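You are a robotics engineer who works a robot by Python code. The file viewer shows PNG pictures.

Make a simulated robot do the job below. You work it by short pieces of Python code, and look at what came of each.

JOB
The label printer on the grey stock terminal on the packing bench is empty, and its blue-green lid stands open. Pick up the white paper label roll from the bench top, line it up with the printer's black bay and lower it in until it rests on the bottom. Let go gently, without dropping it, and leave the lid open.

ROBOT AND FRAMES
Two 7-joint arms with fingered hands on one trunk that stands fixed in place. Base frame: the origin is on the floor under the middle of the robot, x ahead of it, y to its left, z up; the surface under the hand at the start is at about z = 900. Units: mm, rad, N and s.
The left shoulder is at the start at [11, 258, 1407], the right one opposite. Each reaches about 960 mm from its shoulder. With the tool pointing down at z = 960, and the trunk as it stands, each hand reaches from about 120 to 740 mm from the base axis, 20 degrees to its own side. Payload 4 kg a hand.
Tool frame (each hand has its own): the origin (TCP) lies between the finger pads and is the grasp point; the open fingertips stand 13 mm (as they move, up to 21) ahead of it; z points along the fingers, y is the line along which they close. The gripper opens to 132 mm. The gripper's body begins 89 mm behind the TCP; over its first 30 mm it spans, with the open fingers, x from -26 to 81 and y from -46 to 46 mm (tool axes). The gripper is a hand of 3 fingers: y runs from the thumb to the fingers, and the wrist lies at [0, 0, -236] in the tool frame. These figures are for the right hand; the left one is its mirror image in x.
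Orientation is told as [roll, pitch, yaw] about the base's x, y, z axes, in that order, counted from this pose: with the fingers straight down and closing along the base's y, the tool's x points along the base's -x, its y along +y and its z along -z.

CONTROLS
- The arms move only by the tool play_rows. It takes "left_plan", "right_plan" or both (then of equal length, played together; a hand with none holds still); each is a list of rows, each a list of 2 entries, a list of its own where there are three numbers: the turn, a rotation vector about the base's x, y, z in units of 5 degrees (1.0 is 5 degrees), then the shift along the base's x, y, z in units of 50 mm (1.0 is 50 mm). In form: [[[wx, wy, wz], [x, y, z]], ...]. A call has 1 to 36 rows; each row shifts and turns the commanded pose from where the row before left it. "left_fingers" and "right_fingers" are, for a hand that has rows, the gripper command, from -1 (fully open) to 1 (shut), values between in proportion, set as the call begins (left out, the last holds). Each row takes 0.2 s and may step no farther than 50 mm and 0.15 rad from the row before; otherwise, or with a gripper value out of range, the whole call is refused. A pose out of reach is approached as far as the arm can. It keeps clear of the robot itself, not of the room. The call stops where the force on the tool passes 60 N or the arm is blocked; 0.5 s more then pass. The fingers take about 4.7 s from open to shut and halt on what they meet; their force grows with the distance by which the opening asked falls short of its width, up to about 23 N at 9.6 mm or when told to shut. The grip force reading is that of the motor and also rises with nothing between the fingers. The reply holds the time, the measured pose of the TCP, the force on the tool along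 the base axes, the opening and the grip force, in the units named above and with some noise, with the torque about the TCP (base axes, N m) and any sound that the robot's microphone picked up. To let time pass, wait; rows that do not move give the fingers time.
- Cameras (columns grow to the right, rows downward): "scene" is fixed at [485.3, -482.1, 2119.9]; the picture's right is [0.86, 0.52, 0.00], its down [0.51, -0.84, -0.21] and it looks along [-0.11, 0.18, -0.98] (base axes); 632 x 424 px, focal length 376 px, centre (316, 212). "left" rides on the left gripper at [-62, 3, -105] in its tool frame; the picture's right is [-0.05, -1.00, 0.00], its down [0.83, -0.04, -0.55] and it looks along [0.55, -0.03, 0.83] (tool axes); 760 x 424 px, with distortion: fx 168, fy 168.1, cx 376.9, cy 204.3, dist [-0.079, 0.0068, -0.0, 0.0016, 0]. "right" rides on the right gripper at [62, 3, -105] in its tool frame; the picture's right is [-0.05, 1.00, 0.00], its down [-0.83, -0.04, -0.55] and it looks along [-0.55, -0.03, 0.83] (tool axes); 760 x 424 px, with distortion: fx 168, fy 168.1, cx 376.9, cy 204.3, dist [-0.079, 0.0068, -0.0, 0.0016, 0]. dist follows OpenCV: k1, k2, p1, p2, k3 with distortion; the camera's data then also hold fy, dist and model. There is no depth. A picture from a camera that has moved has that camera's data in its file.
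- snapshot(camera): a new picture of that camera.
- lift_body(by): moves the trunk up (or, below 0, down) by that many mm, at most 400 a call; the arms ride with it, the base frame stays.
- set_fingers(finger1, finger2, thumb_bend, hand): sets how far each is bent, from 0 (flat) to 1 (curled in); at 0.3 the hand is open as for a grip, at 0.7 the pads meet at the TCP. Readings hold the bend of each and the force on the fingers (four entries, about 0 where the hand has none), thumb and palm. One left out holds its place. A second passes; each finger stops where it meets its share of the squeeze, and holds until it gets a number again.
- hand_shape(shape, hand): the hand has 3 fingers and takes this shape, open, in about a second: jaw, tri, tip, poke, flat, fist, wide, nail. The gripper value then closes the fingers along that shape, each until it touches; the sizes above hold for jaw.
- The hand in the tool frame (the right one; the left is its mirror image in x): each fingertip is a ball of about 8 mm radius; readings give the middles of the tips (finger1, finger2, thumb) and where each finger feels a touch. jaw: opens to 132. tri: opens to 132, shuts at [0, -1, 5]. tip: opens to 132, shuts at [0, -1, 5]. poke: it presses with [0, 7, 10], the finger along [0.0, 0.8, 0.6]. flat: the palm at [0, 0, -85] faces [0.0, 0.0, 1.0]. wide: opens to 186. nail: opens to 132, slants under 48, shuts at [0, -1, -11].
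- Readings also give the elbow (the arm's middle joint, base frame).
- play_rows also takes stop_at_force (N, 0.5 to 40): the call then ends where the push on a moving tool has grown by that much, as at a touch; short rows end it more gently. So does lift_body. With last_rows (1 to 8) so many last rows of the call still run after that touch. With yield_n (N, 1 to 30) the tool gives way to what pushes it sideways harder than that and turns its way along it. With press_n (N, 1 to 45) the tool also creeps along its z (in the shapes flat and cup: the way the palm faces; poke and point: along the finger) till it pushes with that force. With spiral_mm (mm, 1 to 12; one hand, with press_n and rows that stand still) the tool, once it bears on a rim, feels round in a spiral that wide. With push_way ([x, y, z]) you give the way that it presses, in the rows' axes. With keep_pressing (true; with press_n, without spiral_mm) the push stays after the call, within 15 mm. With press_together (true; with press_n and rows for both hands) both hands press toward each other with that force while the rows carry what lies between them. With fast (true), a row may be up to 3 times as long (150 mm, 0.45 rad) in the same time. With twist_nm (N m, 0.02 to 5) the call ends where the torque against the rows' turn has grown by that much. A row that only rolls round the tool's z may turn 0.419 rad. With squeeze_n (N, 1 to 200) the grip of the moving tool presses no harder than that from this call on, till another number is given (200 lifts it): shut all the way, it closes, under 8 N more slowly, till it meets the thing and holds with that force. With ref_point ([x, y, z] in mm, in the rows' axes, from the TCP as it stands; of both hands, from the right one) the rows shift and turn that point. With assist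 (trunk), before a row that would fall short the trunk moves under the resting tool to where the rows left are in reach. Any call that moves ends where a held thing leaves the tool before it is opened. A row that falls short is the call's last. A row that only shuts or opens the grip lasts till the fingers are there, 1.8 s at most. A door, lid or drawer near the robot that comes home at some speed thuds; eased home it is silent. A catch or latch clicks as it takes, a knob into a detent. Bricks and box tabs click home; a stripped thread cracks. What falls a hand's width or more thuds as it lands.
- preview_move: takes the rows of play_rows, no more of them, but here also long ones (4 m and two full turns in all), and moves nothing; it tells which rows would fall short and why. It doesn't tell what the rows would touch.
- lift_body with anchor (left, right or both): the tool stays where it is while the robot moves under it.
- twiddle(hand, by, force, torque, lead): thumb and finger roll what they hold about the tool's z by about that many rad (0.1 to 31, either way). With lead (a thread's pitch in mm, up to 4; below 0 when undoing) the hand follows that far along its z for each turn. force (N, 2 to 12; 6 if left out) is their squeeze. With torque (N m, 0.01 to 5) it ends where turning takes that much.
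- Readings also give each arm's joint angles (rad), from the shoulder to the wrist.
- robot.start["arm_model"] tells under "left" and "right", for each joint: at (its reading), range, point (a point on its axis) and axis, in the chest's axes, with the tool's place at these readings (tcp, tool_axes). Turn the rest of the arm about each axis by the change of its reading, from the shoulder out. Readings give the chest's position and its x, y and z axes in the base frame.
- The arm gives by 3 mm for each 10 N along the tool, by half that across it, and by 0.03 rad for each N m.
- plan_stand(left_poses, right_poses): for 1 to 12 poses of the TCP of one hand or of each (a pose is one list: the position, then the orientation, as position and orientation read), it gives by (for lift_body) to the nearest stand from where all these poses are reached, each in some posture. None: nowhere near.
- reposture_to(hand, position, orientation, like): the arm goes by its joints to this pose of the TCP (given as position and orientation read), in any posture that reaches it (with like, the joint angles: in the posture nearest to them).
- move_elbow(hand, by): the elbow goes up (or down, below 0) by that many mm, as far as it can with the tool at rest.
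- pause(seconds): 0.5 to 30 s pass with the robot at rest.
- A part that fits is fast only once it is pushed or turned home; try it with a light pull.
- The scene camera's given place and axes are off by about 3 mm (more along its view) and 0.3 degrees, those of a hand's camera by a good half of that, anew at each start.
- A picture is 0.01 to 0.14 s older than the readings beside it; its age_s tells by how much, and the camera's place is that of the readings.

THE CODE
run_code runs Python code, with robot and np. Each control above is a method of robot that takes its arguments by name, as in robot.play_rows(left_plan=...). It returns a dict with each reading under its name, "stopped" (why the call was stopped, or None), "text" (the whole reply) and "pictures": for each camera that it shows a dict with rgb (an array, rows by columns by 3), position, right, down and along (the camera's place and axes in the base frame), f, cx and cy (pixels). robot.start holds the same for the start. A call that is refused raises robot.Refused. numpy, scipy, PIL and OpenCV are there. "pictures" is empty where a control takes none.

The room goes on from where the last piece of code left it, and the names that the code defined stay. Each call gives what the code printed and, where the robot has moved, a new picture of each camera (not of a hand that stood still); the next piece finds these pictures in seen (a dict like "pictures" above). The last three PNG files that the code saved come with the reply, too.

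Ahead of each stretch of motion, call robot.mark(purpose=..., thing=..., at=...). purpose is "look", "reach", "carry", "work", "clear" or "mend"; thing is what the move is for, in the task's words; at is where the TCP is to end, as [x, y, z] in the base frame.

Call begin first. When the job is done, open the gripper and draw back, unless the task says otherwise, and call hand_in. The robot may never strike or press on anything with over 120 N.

Request:
begin()

```text
The code runs in /workdir/runs/start0.
time: 0.0
left_position: [339.6, -20.8, 1467.8]
left_orientation: [0.0, 0.002, 0.001]
left_force: [0.1, 0.3, -0.5]
left_ft_torque: [-0.02, 0.0, 0.01]
left_width: 132.0
left_grasp_force: 0.0
left_shape: jaw
left_bend: [0.3, 0.3, 0.3]
left_finger forces: [0.0, 0.0, 0.1, 0.0, 0.1, 0.1]
left_fingertips: [[-11.7, 74.2, 5.6], [12.0, 74.0, 5.1], [-0.3, -74.8, 4.7]]
left_joint angles: [2.143, 0.318, -1.464, 1.538, -1.021, 1.847, -0.241]
left_elbow: [287.6, 335.4, 1586.2]
right_position: [281.4, -402.6, 1514.9]
right_orientation: [0.002, -0.003, -0.002]
right_force: [0.6, 0.4, 0.4]
right_ft_torque: [0.0, 0.03, 0.05]
right_width: 131.8
right_grasp_force: 0.1
right_shape: jaw
right_bend: [0.3, 0.3, 0.3]
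right_finger forces: [0.1, 0.0, 0.0, 0.0, 0.0, 0.0]
right_fingertips: [[12.9, 73.7, 5.2], [-12.2, 74.0, 5.1], [-0.1, -74.5, 3.4]]
right_joint angles: [0.45, 2.332, -0.007, 1.808, -0.75, 1.84, 1.745]
right_elbow: [-60.3, -504.5, 1634.5]
trunk travel left (down, up): [-431.0, 31.0]
chest position: [-26.4, -2.5, 1405.5]
chest axes: [[1.0, 0.0004, -0.0047], [-0.0004, 1.0, 0.0015], [0.0047, -0.0015, 1.0]]
at 0 s; pictures: scene, right, left
```

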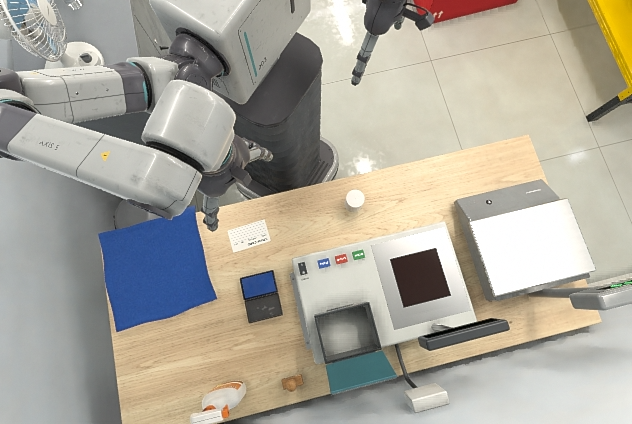

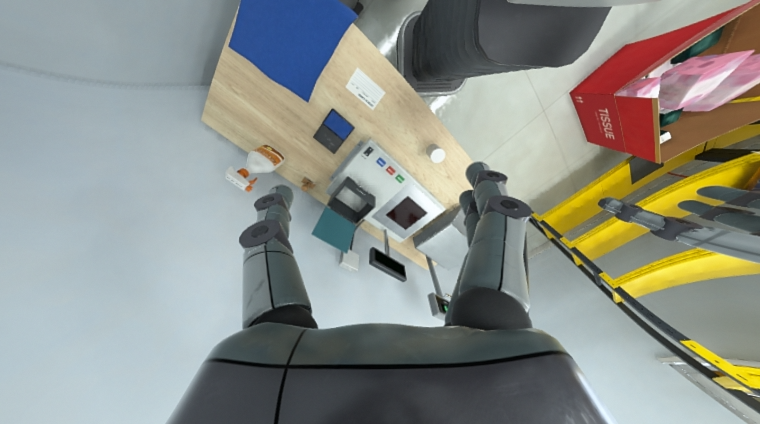

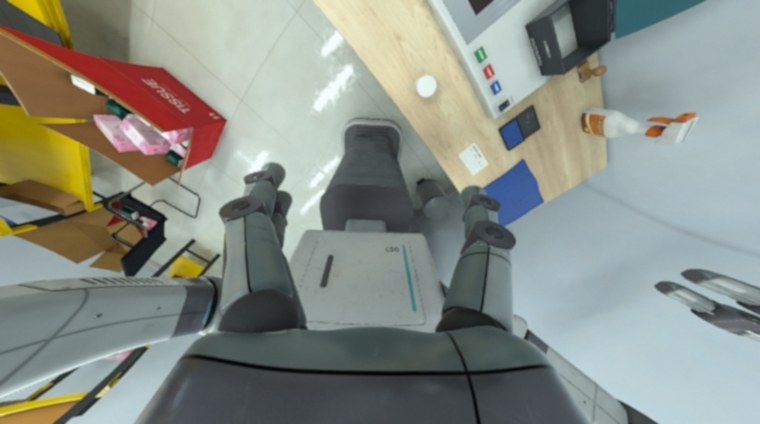

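```python
from PIL import Image
import cv2
print(robot.start.keys())
P=robot.start['pictures']
for k,v in P.items():
    print(k,{a:(b if a!='rgb' else b.shape) for a,b in v.items()})
def crop(p,box,s,name):
    im=Image.fromarray(p['rgb']).crop(box)
    im=im.resize((im.width*s,im.height*s),Image.BICUBIC); im.save(name)
crop(P['scene'],(270,170,480,420),5,'a.png')
crop(P['right'],(290,110,480,290),6,'b.png')
crop(P['left'],(400,0,660,140),5,'c.png')
print(robot.start['arm_model'])
```

```text
dict_keys(['stopped', 'text', 'time', 'left_position', 'left_orientation', 'left_force', 'left_ft_torque', 'left_width', 'left_grasp_force', 'left_shape', 'left_bend', 'left_finger forces', 'left_fingertips', 'left_joint angles', 'left_elbow', 'right_position', 'right_orientation', 'right_force', 'right_ft_torque', 'right_width', 'right_grasp_force', 'right_shape', 'right_bend', 'right_finger forces', 'right_fingertips', 'right_joint angles', 'right_elbow', 'trunk travel left (down, up)', 'chest position', 'chest axes', 'pictures', 'arm_model'])
scene {'position': array([ 485.3, -482.1, 2119.9]), 'right': array([0.856, 0.517, 0.   ]), 'down': array([ 0.5055, -0.8369, -0.2099]), 'along': array([-0.1085,  0.1797, -0.9777]), 'f': 376.1, 'cx': 316.0, 'cy': 212.0, 'age_s': 0.05, 'rgb': (424, 632, 3)}
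right {'position': array([ 217.7, -398. , 1620.4]), 'right': array([0.0538, 0.9986, 0.0036]), 'down': array([ 0.8297, -0.0467,  0.5562]), 'along': array([ 0.5556, -0.0269, -0.831 ]), 'f': 168.0, 'cx': 376.9, 'cy': 204.3, 'fy': 168.1, 'dist': array([-0.079 ,  0.0068, -0.    ,  0.0016,  0.    ]), 'model': 'radial', 'age_s': 0.047, 'rgb': (424, 760, 3)}
left {'position': array([ 398.7,  -15.9, 1574.6]), 'right': array([ 0.0535, -0.9986,  0.001 ]), 'down': array([-0.8299, -0.0439,  0.5562]), 'along': array([-0.5553, -0.0306, -0.831 ]), 'f': 168.0, 'cx': 376.9, 'cy': 204.3, 'fy': 168.1, 'dist': array([-0.079 ,  0.0068, -0.    ,  0.0016,  0.    ]), 'model': 'radial', 'age_s': 0.034, 'rgb': (424, 760, 3)}
{'left': {'at': [2.14292, 0.31782, -1.4652, 1.53816, -1.02067, 1.84621, -0.24155], 'range': [[-1.15192, 2.96706], [-0.40143, 2.56563], [-2.56563, 2.56563], [0.03491, 2.51327], [-2.86234, 2.86234], [-2.00713, 2.00713], [-3.00197, 3.00197]], 'point': [[37.9, 186.8, 0.6], [37.9, 260.3, 0.5], [119.2, 292.2, 53.0], [315.3, 336.9, 183.5], [367.6, 236.5, 232.3], [362.5, -15.5, 301.7], [362.8, -15.6, 246.7]], 'axis': [[0.0, -1.0, 0.0015], [-0.5426, 0.0013, 0.84], [-0.7979, -0.3132, -0.515], [0.5673, -0.1014, -0.8172], [-0.2296, 0.9335, -0.2753], [0.9707, 0.2401, 0.0044], [-0.0051, 0.0023, 1.0]], 'slides': [False, False, False, False, False, False, False], 'tcp': [363.7, -16.1, 65.4], 'tool_axes': [[-1.0, -0.0009, -0.0051], [-0.0009, 1.0, -0.0024], [0.0051, -0.0023, -1.0]]}, 'right': {'at': [0.44995, 2.33211, -0.00768, 1.80903, -0.74997, 1.8394, 1.74481], 'range': [[-1.15192, 2.96706], [-0.40143, 2.56563], [-2.56563, 2.56563], [0.03491, 2.51327], [-2.86234, 2.86234], [-2.00713, 2.00713], [-3.00197, 3.00197]], 'point': [[37.8, -182.5, 1.2], [37.8, -256.1, 1.3], [7.2, -329.7, 64.6], [-35.9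, -501.7, 226.1], [74.5, -504.1, 280.8], [303.3, -397.9, 349.6], [303.7, -398.0, 294.6]], 'axis': [[0.0, -1.0, 0.0015], [-0.8998, -0.0007, -0.4363], [-0.301, -0.723, 0.6219], [-0.3089, 0.6909, 0.6537], [0.9477, 0.1661, 0.2724], [-0.1718, 0.9851, -0.003], [0.0076, -0.0017, -1.0]], 'slides': [False, False, False, False, False, False, False], 'tcp': [305.1, -398.3, 113.2], 'tool_axes': [[-1.0, 0.0014, -0.0076], [0.0014, 1.0, -0.0017], [0.0076, -0.0017, -1.0]]}}
at 0 s; pictures: a.png, b.png, c.png
```

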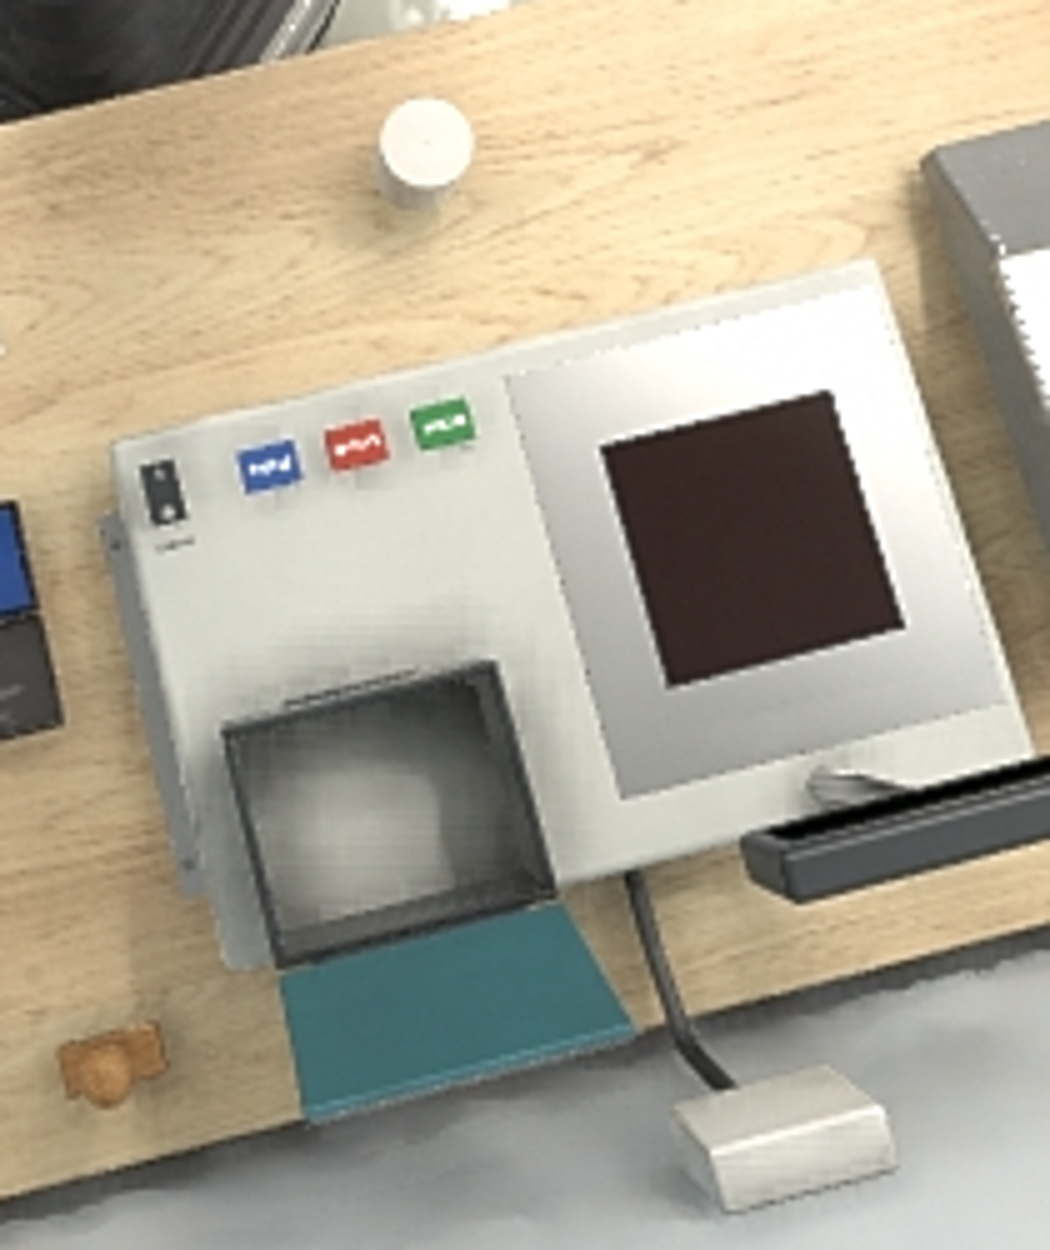

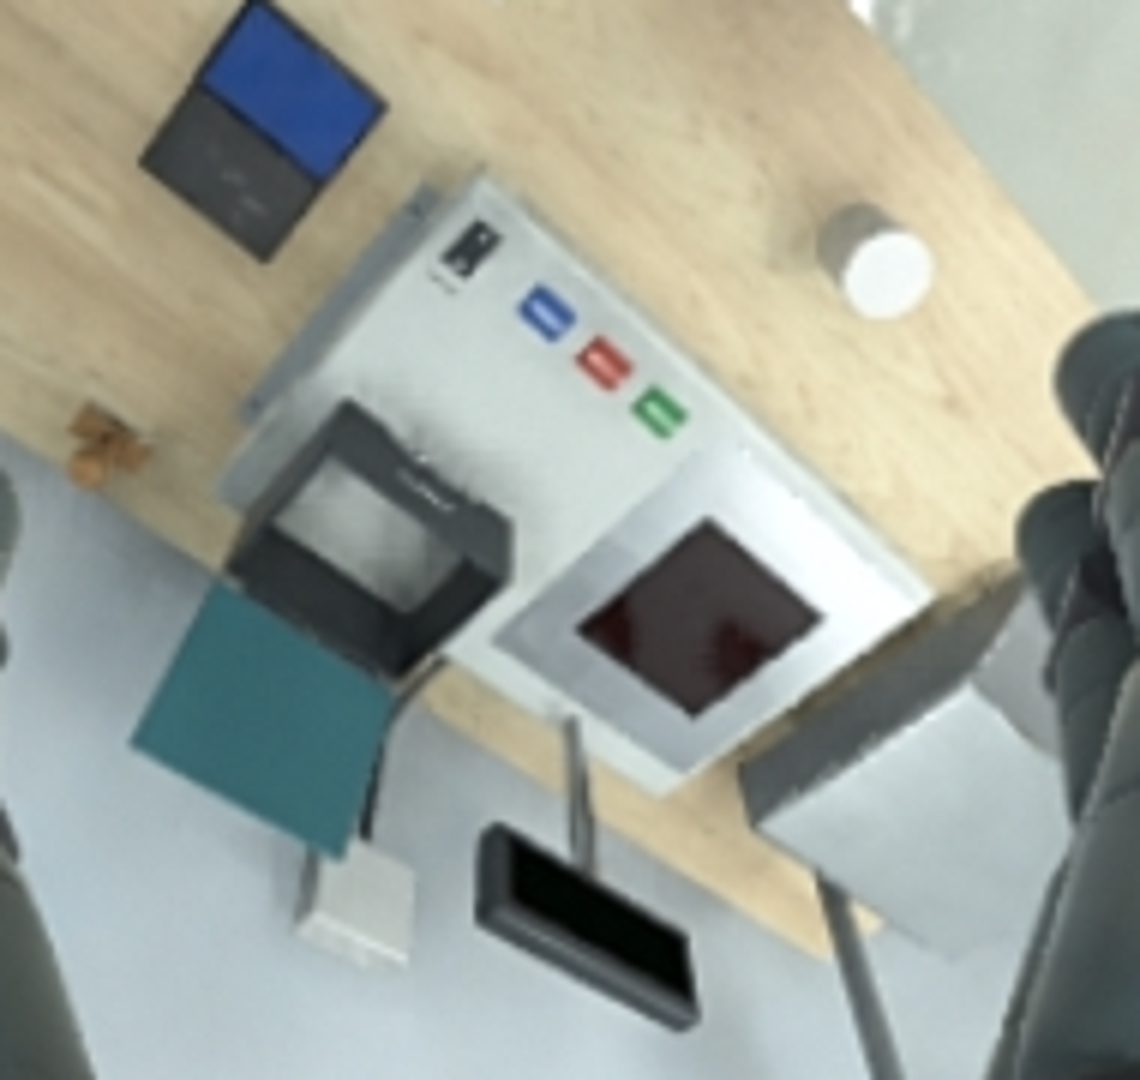

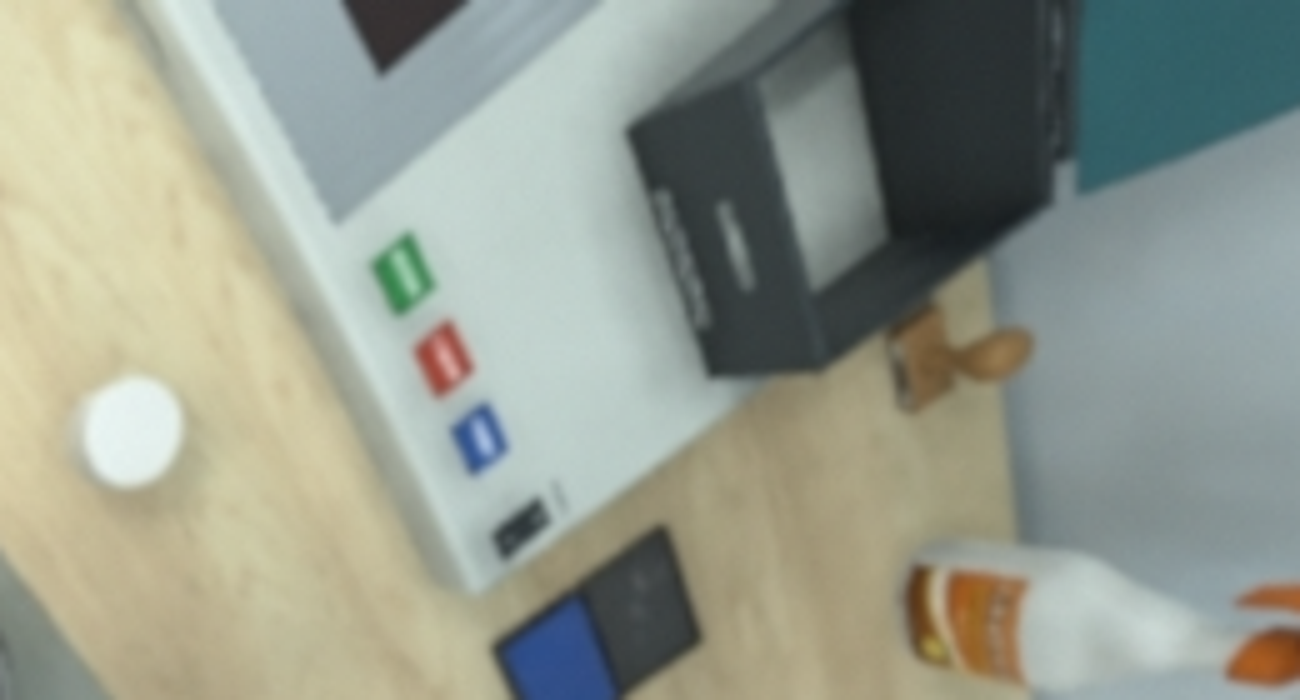

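```python
def ray(p,u,v):
    if 'dist' in p:
        K=np.array([[p['f'],0,p['cx']],[0,p['fy'],p['cy']],[0,0,1]])
        x,y=cv2.undistortPointsIter(np.array([[[u,v]]],float),K,np.array(p['dist'],float),None,None,(3,200,1e-9))[0,0]
    else: x,y=(u-p['cx'])/p['f'],(v-p['cy'])/p['f']
    d=np.array(p['along'])+x*np.array(p['right'])+y*np.array(p['down'])
    return np.array(p['position'],float),d/np.linalg.norm(d)
def proj(p,X):
    X=np.atleast_2d(X)-np.array(p['position'])
    c=np.stack([X@p['right'],X@p['down'],X@p['along']],1)
    K=np.array([[p['f'],0,p['cx']],[0,p.get('fy',p['f']),p['cy']],[0,0,1]])
    return cv2.projectPoints(c,np.zeros(3),np.zeros(3),K,np.array(p.get('dist',np.zeros(5)),float))[0][:,0]
def tri(obs):
    A=np.zeros((3,3));b=np.zeros(3)
    for p,u,v in obs:
        o,d=ray(p,u,v);M=np.eye(3)-np.outer(d,d);A+=M;b+=M@o
    X=np.linalg.solve(A,b)
    return X.round(1),[np.round(proj(p,X)[0]-[u,v],1).tolist() for p,u,v in obs]
def onz(p,u,v,z):
    o,d=ray(p,u,v);return (o+d*(z-o[2])/d[2]).round(1)
S=lambda x,y:(P['scene'],270+x/5-.5,170+y/5-.5)
R=lambda x,y:(P['right'],290+x/6-.5,110+y/6-.5)
L=lambda x,y:(P['left'],400+x/5-.5,y/5-.5)
pts={'rolltop':[S(426,144),R(887,272),L(133,432)],
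'green':[S(442,423),R(660,412),L(403,273)],
'red':[S(356,444),R(603,362),L(444,358)],
'blue':[S(269,466),R(547,312),L(480,438)],
'rimFL':[S(222,728),R(328,447),L(825,368)],
'rimFR':[S(497,660),R(509,578),L(750,78)],
'rimBL':[S(277,968),R(222,568),L(1052,205)],
'rimBR':[S(556,896),R(397,686)],
'baseFL':[R(347,398),L(708,377)],
'baseFR':[R(513,525),L(628,130)],
'lidL':[S(306,1118),R(131,745)],
'lidR':[S(634,1030),R(341,860)],
'padcorner':[S(22,500),R(387,106),L(495,648)],
'padcorner2':[S(64,725),R(265,263),L(664,525)],
'plate':[S(506,378),L(338,222)],
'glass':[S(600,446),R(708,518),L(382,76)],
'mon':[S(745,838),R(485,828)],
'scan':[S(828,1068),R(415,870)],
}
for k,o in pts.items(): print(k,*tri(o))
```

```text
rolltop [ 436.5 -165.8  958.2] [[-0.5, -0.6], [-0.5, 0.3], [-0.2, -0.4]]
green [ 535.  -314.7  951.6] [[-0.3, -0.1], [-0.1, 0.3], [-0.3, 0.0]]
red [ 495.4 -354.6  950.9] [[-0.6, 0.1], [0.1, 0.5], [-0.4, 0.0]]
blue [ 455.9 -393.3  952.2] [[-0.6, -0.2], [-0.1, 0.4], [-0.3, -0.2]]
rimFL [ 510.5 -538.9 1033.9] [[-0.7, 0.3], [0.2, 0.7], [-0.8, 0.4]]
rimFR [ 622.3 -428.1 1032.9] [[-1.3, 0.2], [0.1, 0.9], [-1.3, 0.3]]
rimBL [ 601.  -630.9 1032.3] [[-0.8, -0.0], [0.0, 0.5], [-0.8, 0.1]]
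rimBR [ 715.2 -519.7 1029.8] [[-0.2, 0.2], [0.2, 0.0]]
baseFL [ 510.9 -539.8  949.9] [[-0.0, 0.1], [-0.0, 0.0]]
baseFR [ 620.8 -426.1  956.6] [[-0.0, 0.0], [-0.0, 0.1]]
lidL [ 632.9 -660.5 1173.6] [[-0.1, 0.1], [0.1, 0.0]]
lidR [ 746.1 -547.9 1171.4] [[-0.1, 0.1], [0.1, 0.0]]
padcorner [ 326.6 -491.9  900.2] [[-1.8, -0.2], [0.4, 0.8], [-0.2, -0.6]]
padcorner2 [ 426.3 -595.1  896.4] [[-1.0, -0.2], [0.1, 0.4], [-0.1, -0.4]]
plate [ 555.8 -269.5  950.3] [[-0.1, -0.0], [0.0, -0.2]]
glass [ 625.8 -276.   951.6] [[-0.2, -0.3], [-0.2, 0.1], [-0.1, -0.4]]
mon [ 759.  -447.8 1137.2] [[-1.4, 1.7], [1.3, 0.2]]
scan [ 864.1 -518.8 1083.9] [[-0.2, 0.2], [0.2, 0.0]]
at 0 s; pictures: none, as the robot has not moved
```

```python
from scipy.spatial.transform import Rotation as Rot
def path_rows(pts,rotvec=(0,0,0),vmax=40,n=None,ramp=0.3):
    # pts: dense or sparse polyline; trapezoid speed profile
    pts=np.array(pts,float); s=np.r_[0,np.cumsum(np.linalg.norm(np.diff(pts,axis=0),axis=1))]
    if n is None: n=max(2,int(np.ceil(s[-1]/vmax/(1-ramp))))
    t=(np.arange(n)+.5)/n; w=np.minimum(1,np.minimum(t,1-t)/ramp); f=np.r_[0,np.cumsum(w)/w.sum()]
    q=np.stack([np.interp(f*s[-1],s,pts[:,i]) for i in range(3)],1)
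    rv=np.array(rotvec,float)
    return [[(rv*(f[i+1]-f[i])/np.radians(5)).tolist(),((q[i+1]-q[i])/50).tolist()] for i in range(n)]
p0=np.array(robot.start['right_position'])
Rt=Rot.from_euler('xyz',[0,0,np.radians(-45)])
rv=(Rt*Rot.from_euler('xyz',robot.start['right_orientation']).inv()).as_rotvec()
way=[p0,[436.5,-166,1030],[436.5,-166,942],[436.5,-166,1090],[612,-529,1110],[612,-529,988]]
rows=[[(rv/np.radians(5)*(i==0)).tolist(),((np.array(way[i+1])-way[i])/50).tolist()] for i in range(len(way)-1)]
print(robot.preview_move(right_plan=rows)['text'])
```

```text
right hand would fall short: row 1, 2, 3, 4, 5 (row 1: joint 2, 7 at its end (1 is at the shoulder); short by 93.0 mm and 0.14 rad; another posture of the arm reaches the last pose; with assist the robot looks for a place from which the rows are in reach)
right fingertips at the last pose, as now bent (base frame): [[654.0, -467.0, 985.0], [671.0, -484.0, 985.0], [557.0, -581.0, 986.0]]
at 0 s; pictures: scene
```

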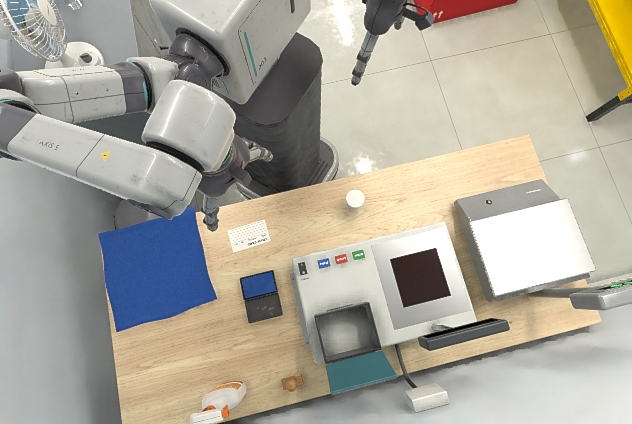

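```python
from scipy.optimize import least_squares
AM=robot.start['arm_model']['right']
CP=np.array(robot.start['chest position']);CA=np.array(robot.start['chest axes']).T
lo,hi=np.array(AM['range']).T
def fk(q):
    Rm=np.eye(3);t=np.zeros(3);ps=[]
    for i in range(7):
        p=np.array(AM['point'][i]);a=np.array(AM['axis'][i]);a=a/np.linalg.norm(a)
        ps.append(CA@(Rm@p+t)+CP)
        Ri=Rot.from_rotvec(a*(q[i]-AM['at'][i])).as_matrix()
        t=t+Rm@(p-Ri@p);Rm=Rm@Ri
    return CA@(Rm@AM['tcp']+t)+CP, CA@Rm@np.array(AM['tool_axes']).T, np.array(ps)
R0=np.diag([-1.,1,-1])
def toolR(rpy): return Rot.from_euler('xyz',rpy).as_matrix()@R0
def ik(p,rpy,q0,w=0.02):
    Rg=toolR(rpy)
    def f(q):
        a,b,_=fk(q)
        return np.r_[(a-p)/100,Rot.from_matrix(b@Rg.T).as_rotvec()*3,w*(q-q0)]
    r=least_squares(f,np.clip(q0,lo+.06,hi-.06),bounds=(lo+.05,hi-.05))
    return r.x,np.linalg.norm(r.fun[:6])
q0=np.array(AM['at']);print(fk(q0)[:2])
np.set_printoptions(precision=2,suppress=True,linewidth=160)
rng=np.random.default_rng(0)
for p in ([436.5,-166,1030],[612,-529,988]):
  for yaw in (-45,0,45,135):
    print(p,yaw)
    q,e=ik(np.array(p),[0,0,np.radians(yaw)],q0);print('  near',q,round(e,3),fk(q)[2][3])
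    if yaw==-45:
      for k in range(10):
        q,e=ik(np.array(p),[0,0,np.radians(yaw)],rng.uniform(lo,hi))
        if e<.02: print('     ',q,fk(q)[2][3])
```

```text
(array([ 279.39136, -400.84776, 1516.66858]), array([[-1.00003628e+00,  9.92010000e-04,  2.90068000e-03],
       [ 1.01140000e-03,  1.00000311e+00, -1.96960000e-04],
       [-2.89790000e-03, -2.06580000e-04, -1.00003827e+00]]))
[436.5, -166, 1030] -45
  near [-1.1   2.52  0.54  1.75 -1.05  0.78  2.95] 0.508 [ 278.12 -444.21 1509.9 ]
      [ 1.38  0.82 -1.68  1.76 -1.75  1.35 -2.95] [ 261.34 -484.65 1353.61]
      [ 0.48  0.54 -0.77  2.08  0.77 -1.96  0.2 ] [ 169.78 -413.75 1147.08]
[436.5, -166, 1030] 0
  near [-1.1   2.52  0.63  1.84 -1.3   0.83  2.5 ] 0.238 [ 278.64 -442.33 1511.9 ]
[436.5, -166, 1030] 45
  near [-1.1   2.52  0.63  1.84 -1.3   0.83  1.71] 0.238 [ 278.64 -442.32 1511.9 ]
[436.5, -166, 1030] 135
  near [-1.1   2.52  0.63  1.84 -1.3   0.83  0.14] 0.238 [ 278.64 -442.32 1511.9 ]
[612, -529, 988] -45
  near [-1.1   2.52 -0.08  1.2  -0.24  0.68  1.93] 0.579 [ 270.28 -459.44 1501.01]
      [ 0.95  0.78 -0.93  1.01  1.12 -1.48 -0.67] [ 233.75 -478.51 1270.1 ]
      [ 0.83  0.53  0.03  0.73 -2.81  1.63  1.95] [ 247.09 -431.78 1230.75]
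      [ 1.1  -0.01  1.3   1.    2.11  1.52  1.42] [ 317.84 -284.71 1258.7 ]
      [ 1.07  0.05  0.9   0.66 -0.73 -1.54 -1.33] [ 316.95 -299.22 1260.14]
      [ 0.79  0.5  -0.29  0.93  0.56 -1.67 -0.87] [ 247.43 -414.12 1215.35]
      [ 1.59  0.73 -2.52  0.66 -0.75  1.06  2.06] [ 277.25 -471.21 1384.74]
      [ 1.13 -0.02  1.36  1.01  2.05  1.5   1.4 ] [ 321.76 -280.86 1266.45]
[612, -529, 988] 0
  near [ 1.04  0.77 -0.89  0.62 -2.02  1.43  1.33] 0.001 [ 247.12 -476.37 1290.7 ]
[612, -529, 988] 45
  near [ 1.05  0.77 -0.92  0.62 -2.    1.42  0.54] 0.001 [ 247.38 -476.95 1292.35]
[612, -529, 988] 135
  near [ 1.07  0.78 -0.97  0.62 -1.96  1.41 -1.02] 0.002 [ 247.87 -477.9  1295.2 ]
at 0 s; pictures: none, as the robot has not moved
```

```python
pre=np.array([436.5,-166,1035])
for seed in ([1.38,.82,-1.68,1.76,-1.75,1.35,2.5],[1.1,.8,-1.4,1.76,-1.9,1.5,2.5],[.8,.7,-1.1,1.76,-2.1,1.7,2.5],[1.7,.8,-1.9,1.76,-1.55,1.1,2.5]):
    q,e=ik(pre,[0,0,0],np.array(seed));print(q,round(e,4),fk(q)[2][3])
    for t in np.linspace(0,1,7):
        a,b,ps=fk(q0+(q-q0)*t);print('    ',a.round(),b[:,2],ps[3].round(),ps[5].round())
    for p,y in (([436.5,-166,942],0),([500,-300,1110],-20),([612,-529,1110],-45),([612,-529,990],-45)):
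        q,e=ik(np.array(p),[0,0,np.radians(y)],q);print('  ->',q,round(e,4))
```

```text
[ 1.38  0.82 -1.68  1.77 -1.75  1.36  2.55] 0.0 [ 260.98 -485.41 1355.15]
     [ 279. -401. 1517.] [ 0. -0. -1.] [ -61. -505. 1631.] [ 279. -401. 1753.]
     [ 309. -463. 1433.] [ 0.04  0.15 -0.99] [ -53. -559. 1553.] [ 299. -498. 1667.]
     [ 349. -468. 1330.] [ 0.03  0.26 -0.97] [ -17. -591. 1476.] [ 343. -528. 1558.]
     [ 391. -419. 1230.] [-0.03  0.3  -0.95] [  42. -598. 1410.] [ 397. -489. 1456.]
     [ 422. -334. 1148.] [-0.08  0.27 -0.96] [ 115. -581. 1365.] [ 440. -396. 1375.]
     [ 435. -241. 1085.] [-0.08  0.16 -0.98] [ 192. -542. 1347.] [ 455. -278. 1317.]
     [ 437. -166. 1035.] [ 0.  0. -1.] [ 261. -485. 1355.] [ 436. -166. 1271.]
  -> [ 1.26  0.75 -1.74  1.64 -1.84  1.21  2.53] 0.0
  -> [ 1.47  1.03 -1.59  1.62 -1.63  1.47  2.51] 0.0001
  -> [ 1.47  0.92 -1.55  0.78 -1.57  1.47  2.22] 0.0004
  -> [ 1.27  0.82 -1.55  0.61 -1.52  1.28  2.14] 0.0001
[ 1.13  0.82 -1.37  1.78 -1.89  1.51  2.51] 0.0 [ 244.56 -485.51 1303.84]
     [ 279. -401. 1517.] [ 0. -0. -1.] [ -61. -505. 1631.] [ 279. -401. 1753.]
     [ 308. -461. 1435.] [ 0.02  0.11 -0.99] [ -47. -559. 1557.] [ 304. -488. 1669.]
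     [ 344. -473. 1333.] [-0.01  0.19 -0.98] [ -12. -591. 1481.] [ 346. -518. 1565.]
     [ 382. -435. 1232.] [-0.06  0.22 -0.97] [  42. -598. 1411.] [ 395. -487. 1462.]
     [ 413. -360. 1146.] [-0.1   0.19 -0.98] [ 108. -582. 1355.] [ 436. -404. 1377.]
     [ 432. -264. 1081.] [-0.09  0.11 -0.99] [ 178. -543. 1319.] [ 453. -289. 1315.]
     [ 437. -166. 1035.] [ 0.  0. -1.] [ 245. -486. 1304.] [ 436. -166. 1271.]
  -> [ 1.02  0.77 -1.44  1.65 -1.99  1.35  2.47] 0.0
  -> [ 1.22  1.02 -1.25  1.62 -1.75  1.59  2.5 ] 0.0001
  -> [ 1.31  0.91 -1.22  0.79 -1.78  1.56  2.21] 0.0004
  -> [ 1.15  0.8  -1.22  0.61 -1.77  1.36  2.13] 0.0001
[ 0.86  0.76 -1.02  1.79 -2.06  1.68  2.43] 0.0 [ 222.65 -472.29 1244.87]
     [ 279. -401. 1517.] [ 0. -0. -1.] [ -61. -505. 1631.] [ 279. -401. 1753.]
     [ 308. -459. 1434.] [-0.01  0.08 -1.  ] [ -39. -559. 1559.] [ 310. -477. 1670.]
     [ 341. -475. 1333.] [-0.04  0.12 -0.99] [  -2. -591. 1480.] [ 352. -504. 1568.]
     [ 376. -445. 1232.] [-0.09  0.14 -0.99] [  48. -598. 1404.] [ 397. -477. 1465.]
     [ 406. -377. 1143.] [-0.12  0.11 -0.99] [ 106. -578. 1335.] [ 434. -403. 1376.]
     [ 428. -280. 1076.] [-0.09  0.06 -0.99] [ 167. -535. 1281.] [ 450. -293. 1311.]
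     [ 436. -166. 1035.] [ 0.  0. -1.] [ 223. -472. 1245.] [ 436. -166. 1271.]
  -> [ 0.76  0.72 -1.09  1.66 -2.16  1.51  2.38] 0.0
  -> [ 0.94  0.94 -0.87  1.63 -1.92  1.75  2.45] 0.0001
  -> [ 1.16  0.86 -0.84  0.8  -2.04  1.66  2.18] 0.0004
  -> [ 1.03  0.76 -0.85  0.63 -2.05  1.44  2.11] 0.0001
[ 1.65  0.77 -2.    1.77 -1.59  1.19  2.56] 0.0 [ 276.47 -473.19 1412.13]
     [ 279. -401. 1517.] [ 0. -0. -1.] [ -61. -505. 1631.] [ 279. -401. 1753.]
     [ 312. -462. 1431.] [ 0.07  0.2  -0.98] [ -57. -562. 1547.] [ 296. -509. 1662.]
     [ 358. -456. 1325.] [ 0.06  0.34 -0.94] [ -18. -593. 1465.] [ 343. -536. 1547.]
     [ 404. -388. 1228.] [ 0.    0.4  -0.92] [  50. -597. 1404.] [ 404. -483. 1444.]
     [ 432. -291. 1150.] [-0.07  0.36 -0.93] [ 132. -576. 1373.] [ 448. -376. 1370.]
     [ 437. -205. 1088.] [-0.08  0.22 -0.97] [ 212. -533. 1377.] [ 457. -256. 1318.]
     [ 437. -166. 1035.] [-0.  0. -1.] [ 276. -473. 1412.] [ 436. -166. 1271.]
  -> [ 1.49  0.69 -2.05  1.63 -1.68  1.04  2.56] 0.0
  -> [ 1.75  1.01 -1.95  1.62 -1.49  1.34  2.51] 0.0001
  -> [ 1.63  0.91 -1.91  0.79 -1.33  1.38  2.21] 0.0004
  -> [ 1.39  0.81 -1.89  0.61 -1.26  1.21  2.13] 0.0001
at 0 s; pictures: none, as the robot has not moved
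```

```python
robot.mark(purpose="reach",thing="white paper label roll",at=[436.5,-166,942])
r=robot.reposture_to(hand='right',position=pre.tolist(),orientation=[0,0,0],like=[1.13,0.82,-1.37,1.78,-1.89,1.51,2.51])
print(r['text'])
```

```text
Traceback (most recent call last):
  File "code6", line 3, in <module>
    r=robot.reposture_to(hand='right',position=pre.tolist(),orientation=[0,0,0],like=[1.13,0.82,-1.37,1.78,-1.89,1.51,2.51])
Refused: it found no way there; nothing moved
at 0 s; pictures: scene
```

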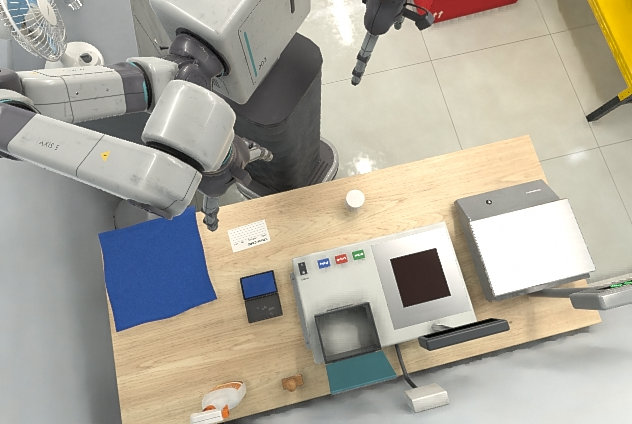

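```python
def joint_rows(qa,qb,pa,pb,n=20,tilt=True,ramp=.25):
    t=(np.arange(n)+.5)/n; w=np.minimum(1,np.minimum(t,1-t)/ramp); f=np.r_[0,np.cumsum(w)/w.sum()]
    F=[fk(qa+(qb-qa)*x) for x in f]
    ea=pa-F[0][0];eb=pb-F[-1][0]
    ps=[F[i][0]+ea*(1-f[i])+eb*f[i] for i in range(n+1)]
    tot=Rot.from_matrix(F[-1][1]@F[0][1].T).as_rotvec()
    return [[((Rot.from_matrix(F[i+1][1]@F[i][1].T).as_rotvec() if tilt else tot*(f[i+1]-f[i]))/np.radians(5)).tolist(),((ps[i+1]-ps[i])/50).tolist()] for i in range(n)]
qb,e=ik(pre,[0,0,0],np.array([1.13,0.82,-1.37,1.78,-1.89,1.51,2.51]))
rest=[[[0,0,0],[0,0,-93/50]],[[0,0,0],[0,0,150/50]],[[0,0,-9],[175.5/50,-363/50,0]],[[0,0,0],[0,0,-102/50]]]
for tilt in (False,True):
    rows=joint_rows(q0,qb,p0,pre,tilt=tilt)
    print(tilt,max(np.linalg.norm(x[1]) for x in rows),robot.preview_move(right_plan=rows+rest)['text'])
print('straight',robot.preview_move(right_plan=path_rows([p0,pre])+rest)['text'])
print(robot.plan_stand(right_poses=[[436.5,-166,1035,0,0,0],[436.5,-166,942,0,0,0],[612,-529,990,0,0,-.785]]))
```

```text
False 0.9552469941610244 every row is in reach
right fingertips at the last pose, as now bent (base frame): [[654.0, -467.0, 987.0], [671.0, -484.0, 987.0], [557.0, -581.0, 988.0]]
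True 0.9552469941610244 every row is in reach
right fingertips at the last pose, as now bent (base frame): [[654.0, -467.0, 987.0], [671.0, -484.0, 987.0], [557.0, -581.0, 988.0]]
straight right hand would fall short: row 21, 22, 24 (row 21: joint 1, 2 at its end (1 is at the shoulder); short by 93.0 mm and 0.0 rad; another posture of the arm reaches the last pose; with assist the robot looks for a place from which the rows are in reach)
right fingertips at the last pose, as now bent (base frame): [[654.0, -467.0, 987.0], [671.0, -484.0, 987.0], [557.0, -581.0, 988.0]]
{'stopped': None, 'text': 'by: -300.0', 'by': -300.0, 'pictures': {}}
at 0 s; pictures: scene
```

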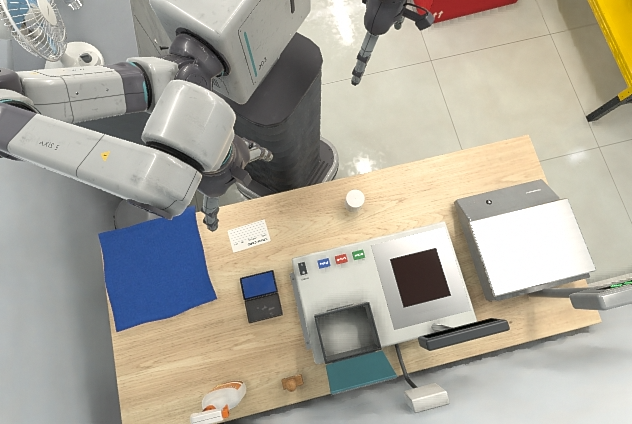

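```python
robot.mark(purpose="reach",thing="white paper label roll",at=[436.5,-166,942])
rows=joint_rows(q0,qb,p0,pre,tilt=False)
r=robot.play_rows(right_plan=rows,right_fingers=-0.5)
print(r['text'])
```

```text
time: 4.6
left_position: [339.1, -20.6, 1467.6]
left_orientation: [0.002, 0.002, 0.001]
left_force: [0.6, -0.2, 0.3]
left_ft_torque: [0.0, 0.02, 0.0]
left_width: 132.0
left_grasp_force: 0.0
left_shape: jaw
left_bend: [0.3, 0.3, 0.3]
left_finger forces: [0.1, 0.0, 0.0, 0.0, 0.0, 0.1]
left_fingertips: [[-11.7, 74.2, 5.6], [12.0, 74.0, 5.1], [-0.3, -74.8, 4.7]]
left_joint angles: [2.145, 0.316, -1.464, 1.541, -1.018, 1.847, -0.236]
left_elbow: [288.7, 329.8, 1590.7]
right_position: [435.7, -167.6, 1037.9]
right_orientation: [0.002, -0.002, -0.002]
right_force: [-1.1, 1.0, 0.4]
right_ft_torque: [-0.02, 0.03, 0.02]
right_width: 96.8
right_grasp_force: 0.0
right_shape: jaw
right_bend: [0.4, 0.4, 0.41]
right_finger forces: [0.0, 0.1, 0.0, 0.0, 0.1, 0.0]
right_fingertips: [[11.9, 56.9, 5.5], [-11.8, 56.3, 4.3], [-0.8, -57.8, 3.7]]
right_joint angles: [-1.155, 2.559, 0.689, 1.791, -1.311, 0.892, 2.532]
right_elbow: [288.6, -428.8, 1502.4]
right joints allow a turn about the tool's z of: [0.349, -5.411]
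trunk travel left (down, up): [-431.0, 31.0]
chest position: [-24.3, -0.2, 1405.9]
chest axes: [[1.0, 0.0, -0.006], [0.0, 1.0, 0.0007], [0.006, -0.0007, 1.0]]
at 5 s; pictures: scene, right
```

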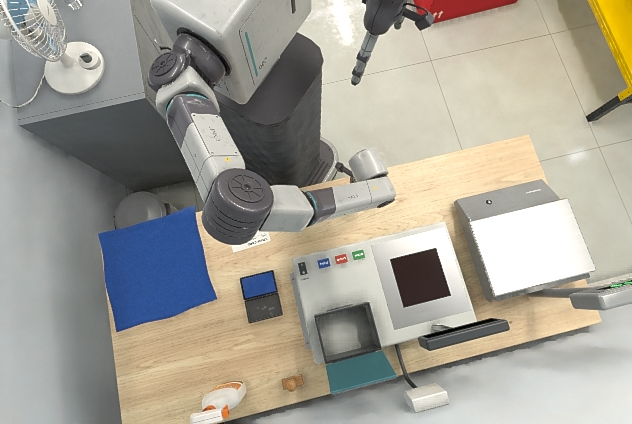

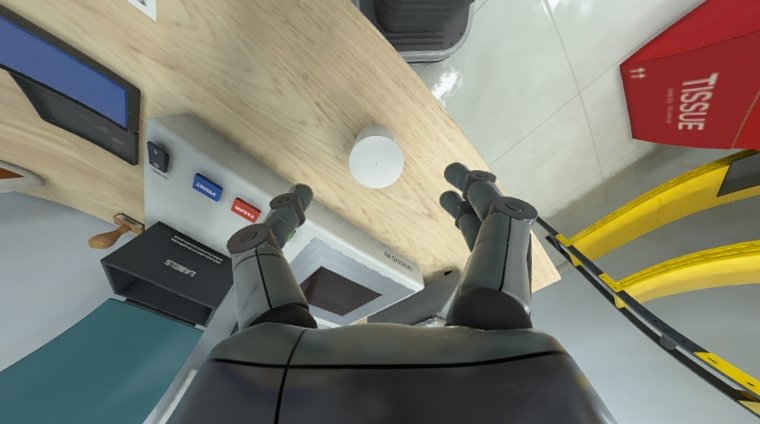

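```python
P1=dict(seen)
crop(P1['right'],(330,110,430,210),9,'a.png')
crop(P1['right'],(80,200,260,350),6,'b.png')
for d in (20,50,96):
    print(d,robot.preview_move(right_plan=[[[0,0,0],[0,0,-d/50]]])['text'])
print('bench edge',onz(P['scene'],100,233,900),onz(P['scene'],528,135,900))
q1=np.array(r['right_joint angles'])
lo_,hi_=lo.copy(),hi.copy()
for dz in (0,100,150,200,250,300):
    q=q1.copy();print('trunk down',dz)
    for p,y in (([436.5,-166,942],0),([436.5,-166,1040],0),([500,-300,1100],-20),([612,-529,1100],-45),([612,-529,990],-45)):
        q,e=ik(np.array(p)+[0,0,dz],[0,0,np.radians(y)],q);print('  ->',q,round(e,3))
```

```text
20 right hand would fall short: row 1 (row 1: joint 1, 2 at its end (1 is at the shoulder); short by 21.0 mm and 0.0 rad; another posture of the arm reaches the last pose; with assist the robot looks for a place from which the rows are in reach)
right fingertips at the last pose, as now bent (base frame): [[423.0, -108.0, 1012.0], [447.0, -108.0, 1012.0], [435.0, -223.0, 1013.0]]
50 right hand would fall short: row 1 (row 1: joint 1, 2 at its end (1 is at the shoulder); short by 50.0 mm and 0.0 rad; another posture of the arm reaches the last pose; with assist the robot looks for a place from which the rows are in reach)
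right fingertips at the last pose, as now bent (base frame): [[423.0, -108.0, 982.0], [447.0, -108.0, 982.0], [435.0, -223.0, 983.0]]
96 right hand would fall short: row 1 (row 1: joint 1, 2 at its end (1 is at the shoulder); short by 96.0 mm and 0.0 rad; another posture of the arm reaches the last pose; with assist the robot looks for a place from which the rows are in reach)
right fingertips at the last pose, as now bent (base frame): [[423.0, -108.0, 936.0], [447.0, -108.0, 936.0], [435.0, -223.0, 937.0]]
bench edge [-219.8 -684.2  900. ] [838.3 356.4 900. ]
trunk down 0
  -> [-1.1   2.52  0.45  1.87 -1.31  0.6   2.46] 0.776
  -> [-1.1   2.52  0.65  1.83 -1.29  0.86  2.5 ] 0.185
  -> [-1.01  2.32  0.6   1.63 -1.18  1.04  2.44] 0.0
  -> [-1.1   2.52  0.04  0.95 -0.35  1.03  1.98] 0.06
  -> [-1.1   2.52 -0.08  1.2  -0.24  0.68  1.93] 0.568
trunk down 100
  -> [-1.1   2.52  0.66  1.83 -1.29  0.87  2.5 ] 0.174
  -> [-0.96  2.5   0.73  1.85 -1.17  1.05  2.46] 0.0
  -> [-0.84  2.28  0.64  1.65 -1.12  1.24  2.42] 0.0
  -> [-1.1   2.33  0.6   0.84 -0.91  1.37  2.15] 0.0
  -> [-1.1   2.52  0.03  0.98 -0.34  0.99  1.98] 0.096
trunk down 150
  -> [-1.06  2.52  0.73  1.82 -1.25  0.99  2.5 ] 0.0
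  -> [-0.9   2.45  0.8   1.85 -1.14  1.17  2.45] 0.0
  -> [-0.79  2.26  0.71  1.63 -1.11  1.36  2.41] 0.0
  -> [-1.06  2.33  0.68  0.8  -0.97  1.47  2.15] 0.0
  -> [-1.1   2.43  0.27  0.88 -0.6   1.17  2.07] 0.001
trunk down 200
  -> [-0.97  2.48  0.76  1.85 -1.2   1.08  2.47] 0.0
  -> [-0.83  2.44  0.83  1.84 -1.08  1.26  2.42] 0.0
  -> [-0.73  2.27  0.75  1.59 -1.07  1.45  2.4 ] 0.0
  -> [-1.01  2.36  0.68  0.74 -0.97  1.57  2.13] 0.0
  -> [-1.1   2.34  0.56  0.84 -0.87  1.34  2.14] 0.0
trunk down 250
  -> [-0.9   2.45  0.8   1.85 -1.14  1.17  2.45] 0.0
  -> [-0.77  2.43  0.88  1.81 -1.02  1.36  2.4 ] 0.0
  -> [-0.68  2.29  0.78  1.53 -1.03  1.55  2.38] 0.0
  -> [-0.98  2.4   0.7   0.64 -0.97  1.67  2.1 ] 0.001
  -> [-1.08  2.32  0.69  0.81 -0.98  1.46  2.16] 0.0
trunk down 300
  -> [-0.83  2.43  0.84  1.84 -1.08  1.27  2.42] 0.0
  -> [-0.71  2.43  0.92  1.76 -0.97  1.46  2.37] 0.0
  -> [-0.65  2.33  0.82  1.46 -1.    1.64  2.35] 0.0
  -> [-0.98  2.48  0.71  0.48 -0.96  1.78  2.03] 0.001
  -> [-1.03  2.34  0.7   0.75 -0.99  1.55  2.14] 0.0
at 5 s; pictures: scene, a.png, b.png
```

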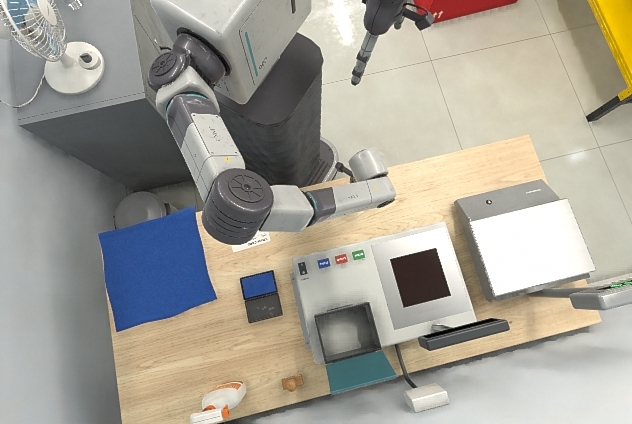

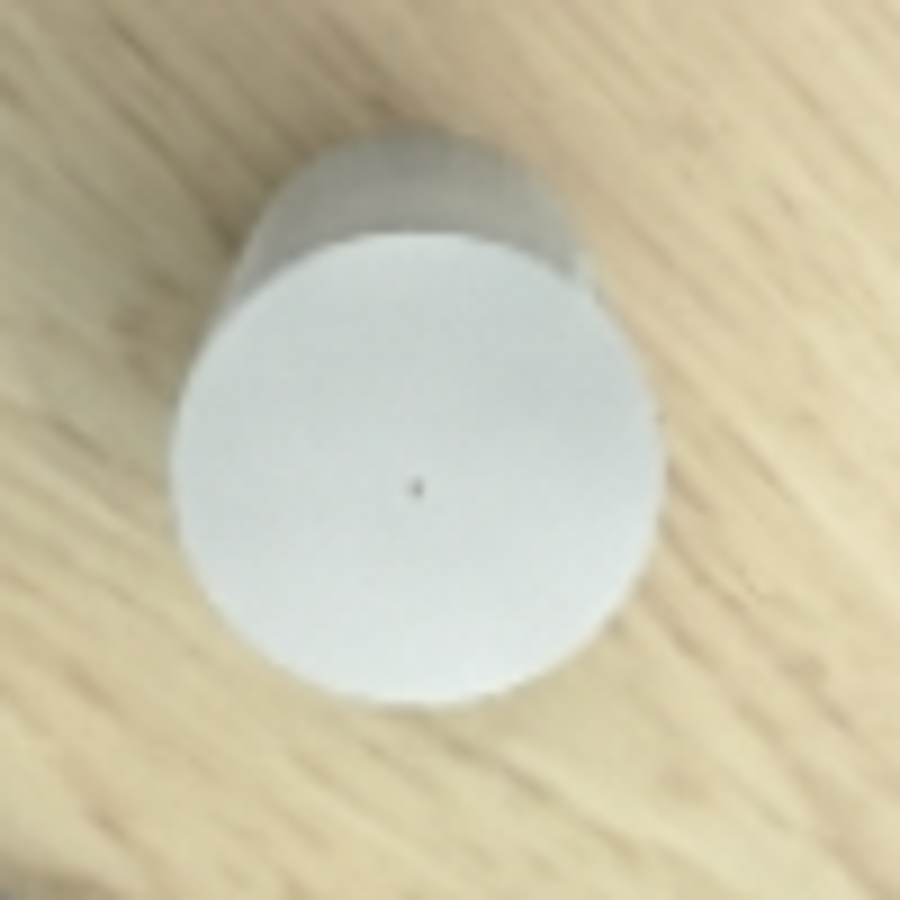

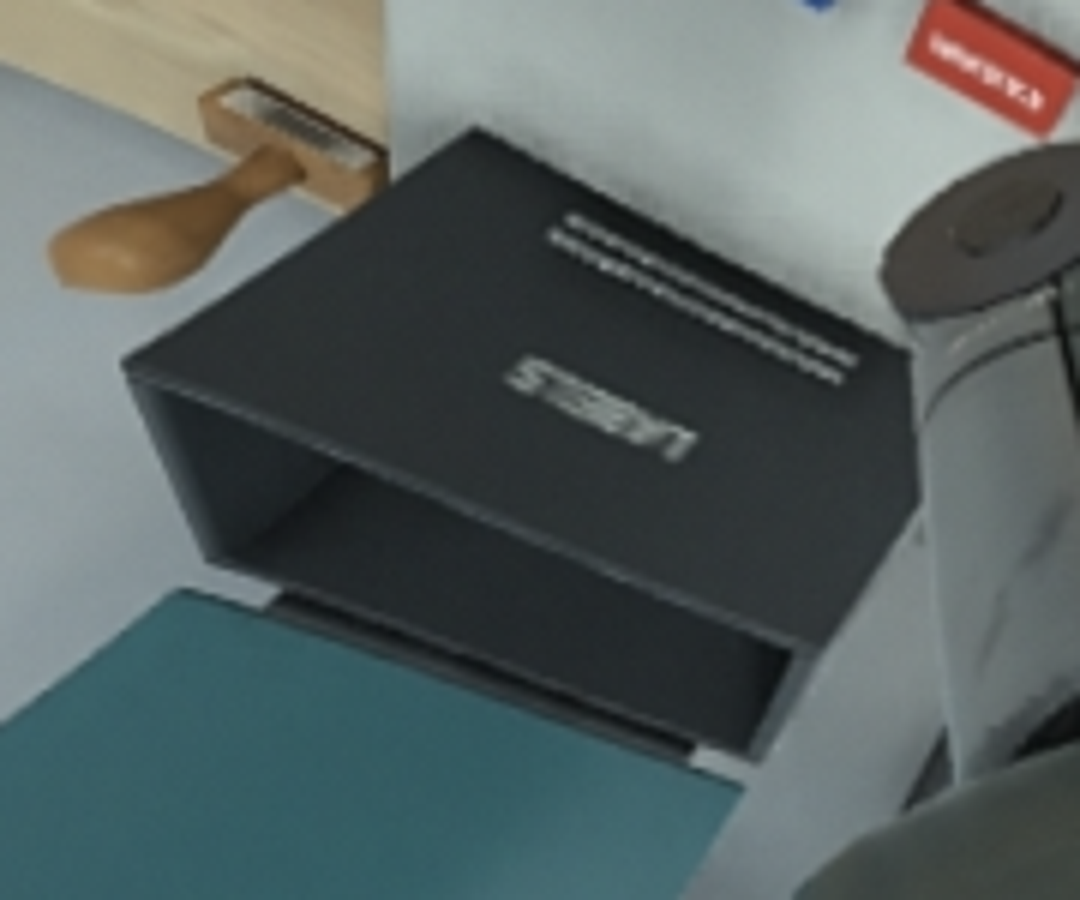

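```python
crop(P['right'],(380,0,640,120),5,'a.png')
crop(P['left'],(280,100,480,340),4,'b.png')
crop(P1['scene'],(140,0,440,220),4,'c.png')
A=lambda x,y:(P1['right'],330+x/9-.5,110+y/9-.5)
B=lambda x,y:(P1['right'],80+x/6-.5,200+y/6-.5)
for off in (0,.5):
    sh=lambda o:[(p,u+off,v+off) for p,u,v in o]
    print('off',off)
    print('roll',*tri(sh(pts['rolltop']+[A(416,488)])))
    print([onz(*sh([A(*a)])[0],958) for a in ((416,488),(170,470),(665,465),(415,232),(420,706))],onz(*sh([A(412,125)])[0],900))
    for k,b in (('rimFL',(120,364)),('rimFR',(824,644)),('rimBL',(207,563)),('rimBR',(762,764)),('baseFL',(474,125))):
        print(k,*tri(sh(pts[k]+[B(*b)])))
```

```text
off 0
roll [ 437.  -166.3  960.7] [[-0.3, -0.6], [-0.4, 0.7], [0.1, -0.6], [0.3, -2.1]]
[array([ 440.4, -166.8,  958. ]), array([ 436.3, -197.6,  958. ]), array([ 439. , -135.3,  958. ]), array([ 409.3, -165.2,  958. ]), array([ 471.7, -168. ,  958. ])] [ 405.4 -165.7  900. ]
rimFL [ 509.8 -537.8 1038.2] [[-0.7, -0.2], [0.3, 1.0], [0.1, 0.6], [2.0, -1.3]]
rimFR [ 621.8 -427.5 1035.6] [[-1.2, -0.1], [0.3, 1.2], [-0.7, 0.2], [0.0, -1.1]]
rimBL [ 599.7 -628.9 1037.5] [[-0.8, -0.6], [0.1, 1.0], [0.6, -0.1], [1.4, -1.8]]
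rimBR [ 712.7 -518.5 1037.2] [[-0.3, -0.2], [0.2, 0.7], [-0.2, -1.2]]
baseFL [ 509.1 -537.5  956.1] [[0.2, 0.2], [0.6, 0.5], [1.2, -0.5]]
off 0.5
roll [ 437.3 -166.5  963.9] [[-0.7, -1.2], [-0.7, 0.5], [-0.0, -1.2], [-0.4, -1.3]]
[array([ 441. , -166.2,  958. ]), array([ 436.9, -197.1,  958. ]), array([ 439.6, -134.7,  958. ]), array([ 409.8, -164.7,  958. ]), array([ 472.4, -167.4,  958. ])] [ 406. -165.  900.]
rimFL [ 510.5 -537.5 1039.2] [[-0.9, -0.6], [-0.1, 0.8], [-0.0, -0.3], [1.2, -0.8]]
rimFR [ 622.5 -427.2 1036.7] [[-1.4, -0.5], [-0.2, 0.9], [-0.8, -0.9], [-0.5, -0.7]]
rimBL [ 600.5 -628.4 1038.6] [[-0.9, -1.1], [-0.3, 0.8], [0.7, -1.1], [0.8, -1.4]]
rimBR [ 714.6 -517.9 1037.8] [[-0.1, -0.6], [-0.1, 0.6], [-0.0, -1.0]]
baseFL [ 509.  -535.7  958.6] [[0.1, -0.1], [0.2, -0.1], [0.0, -0.1]]
at 5 s; pictures: a.png, b.png, c.png
```

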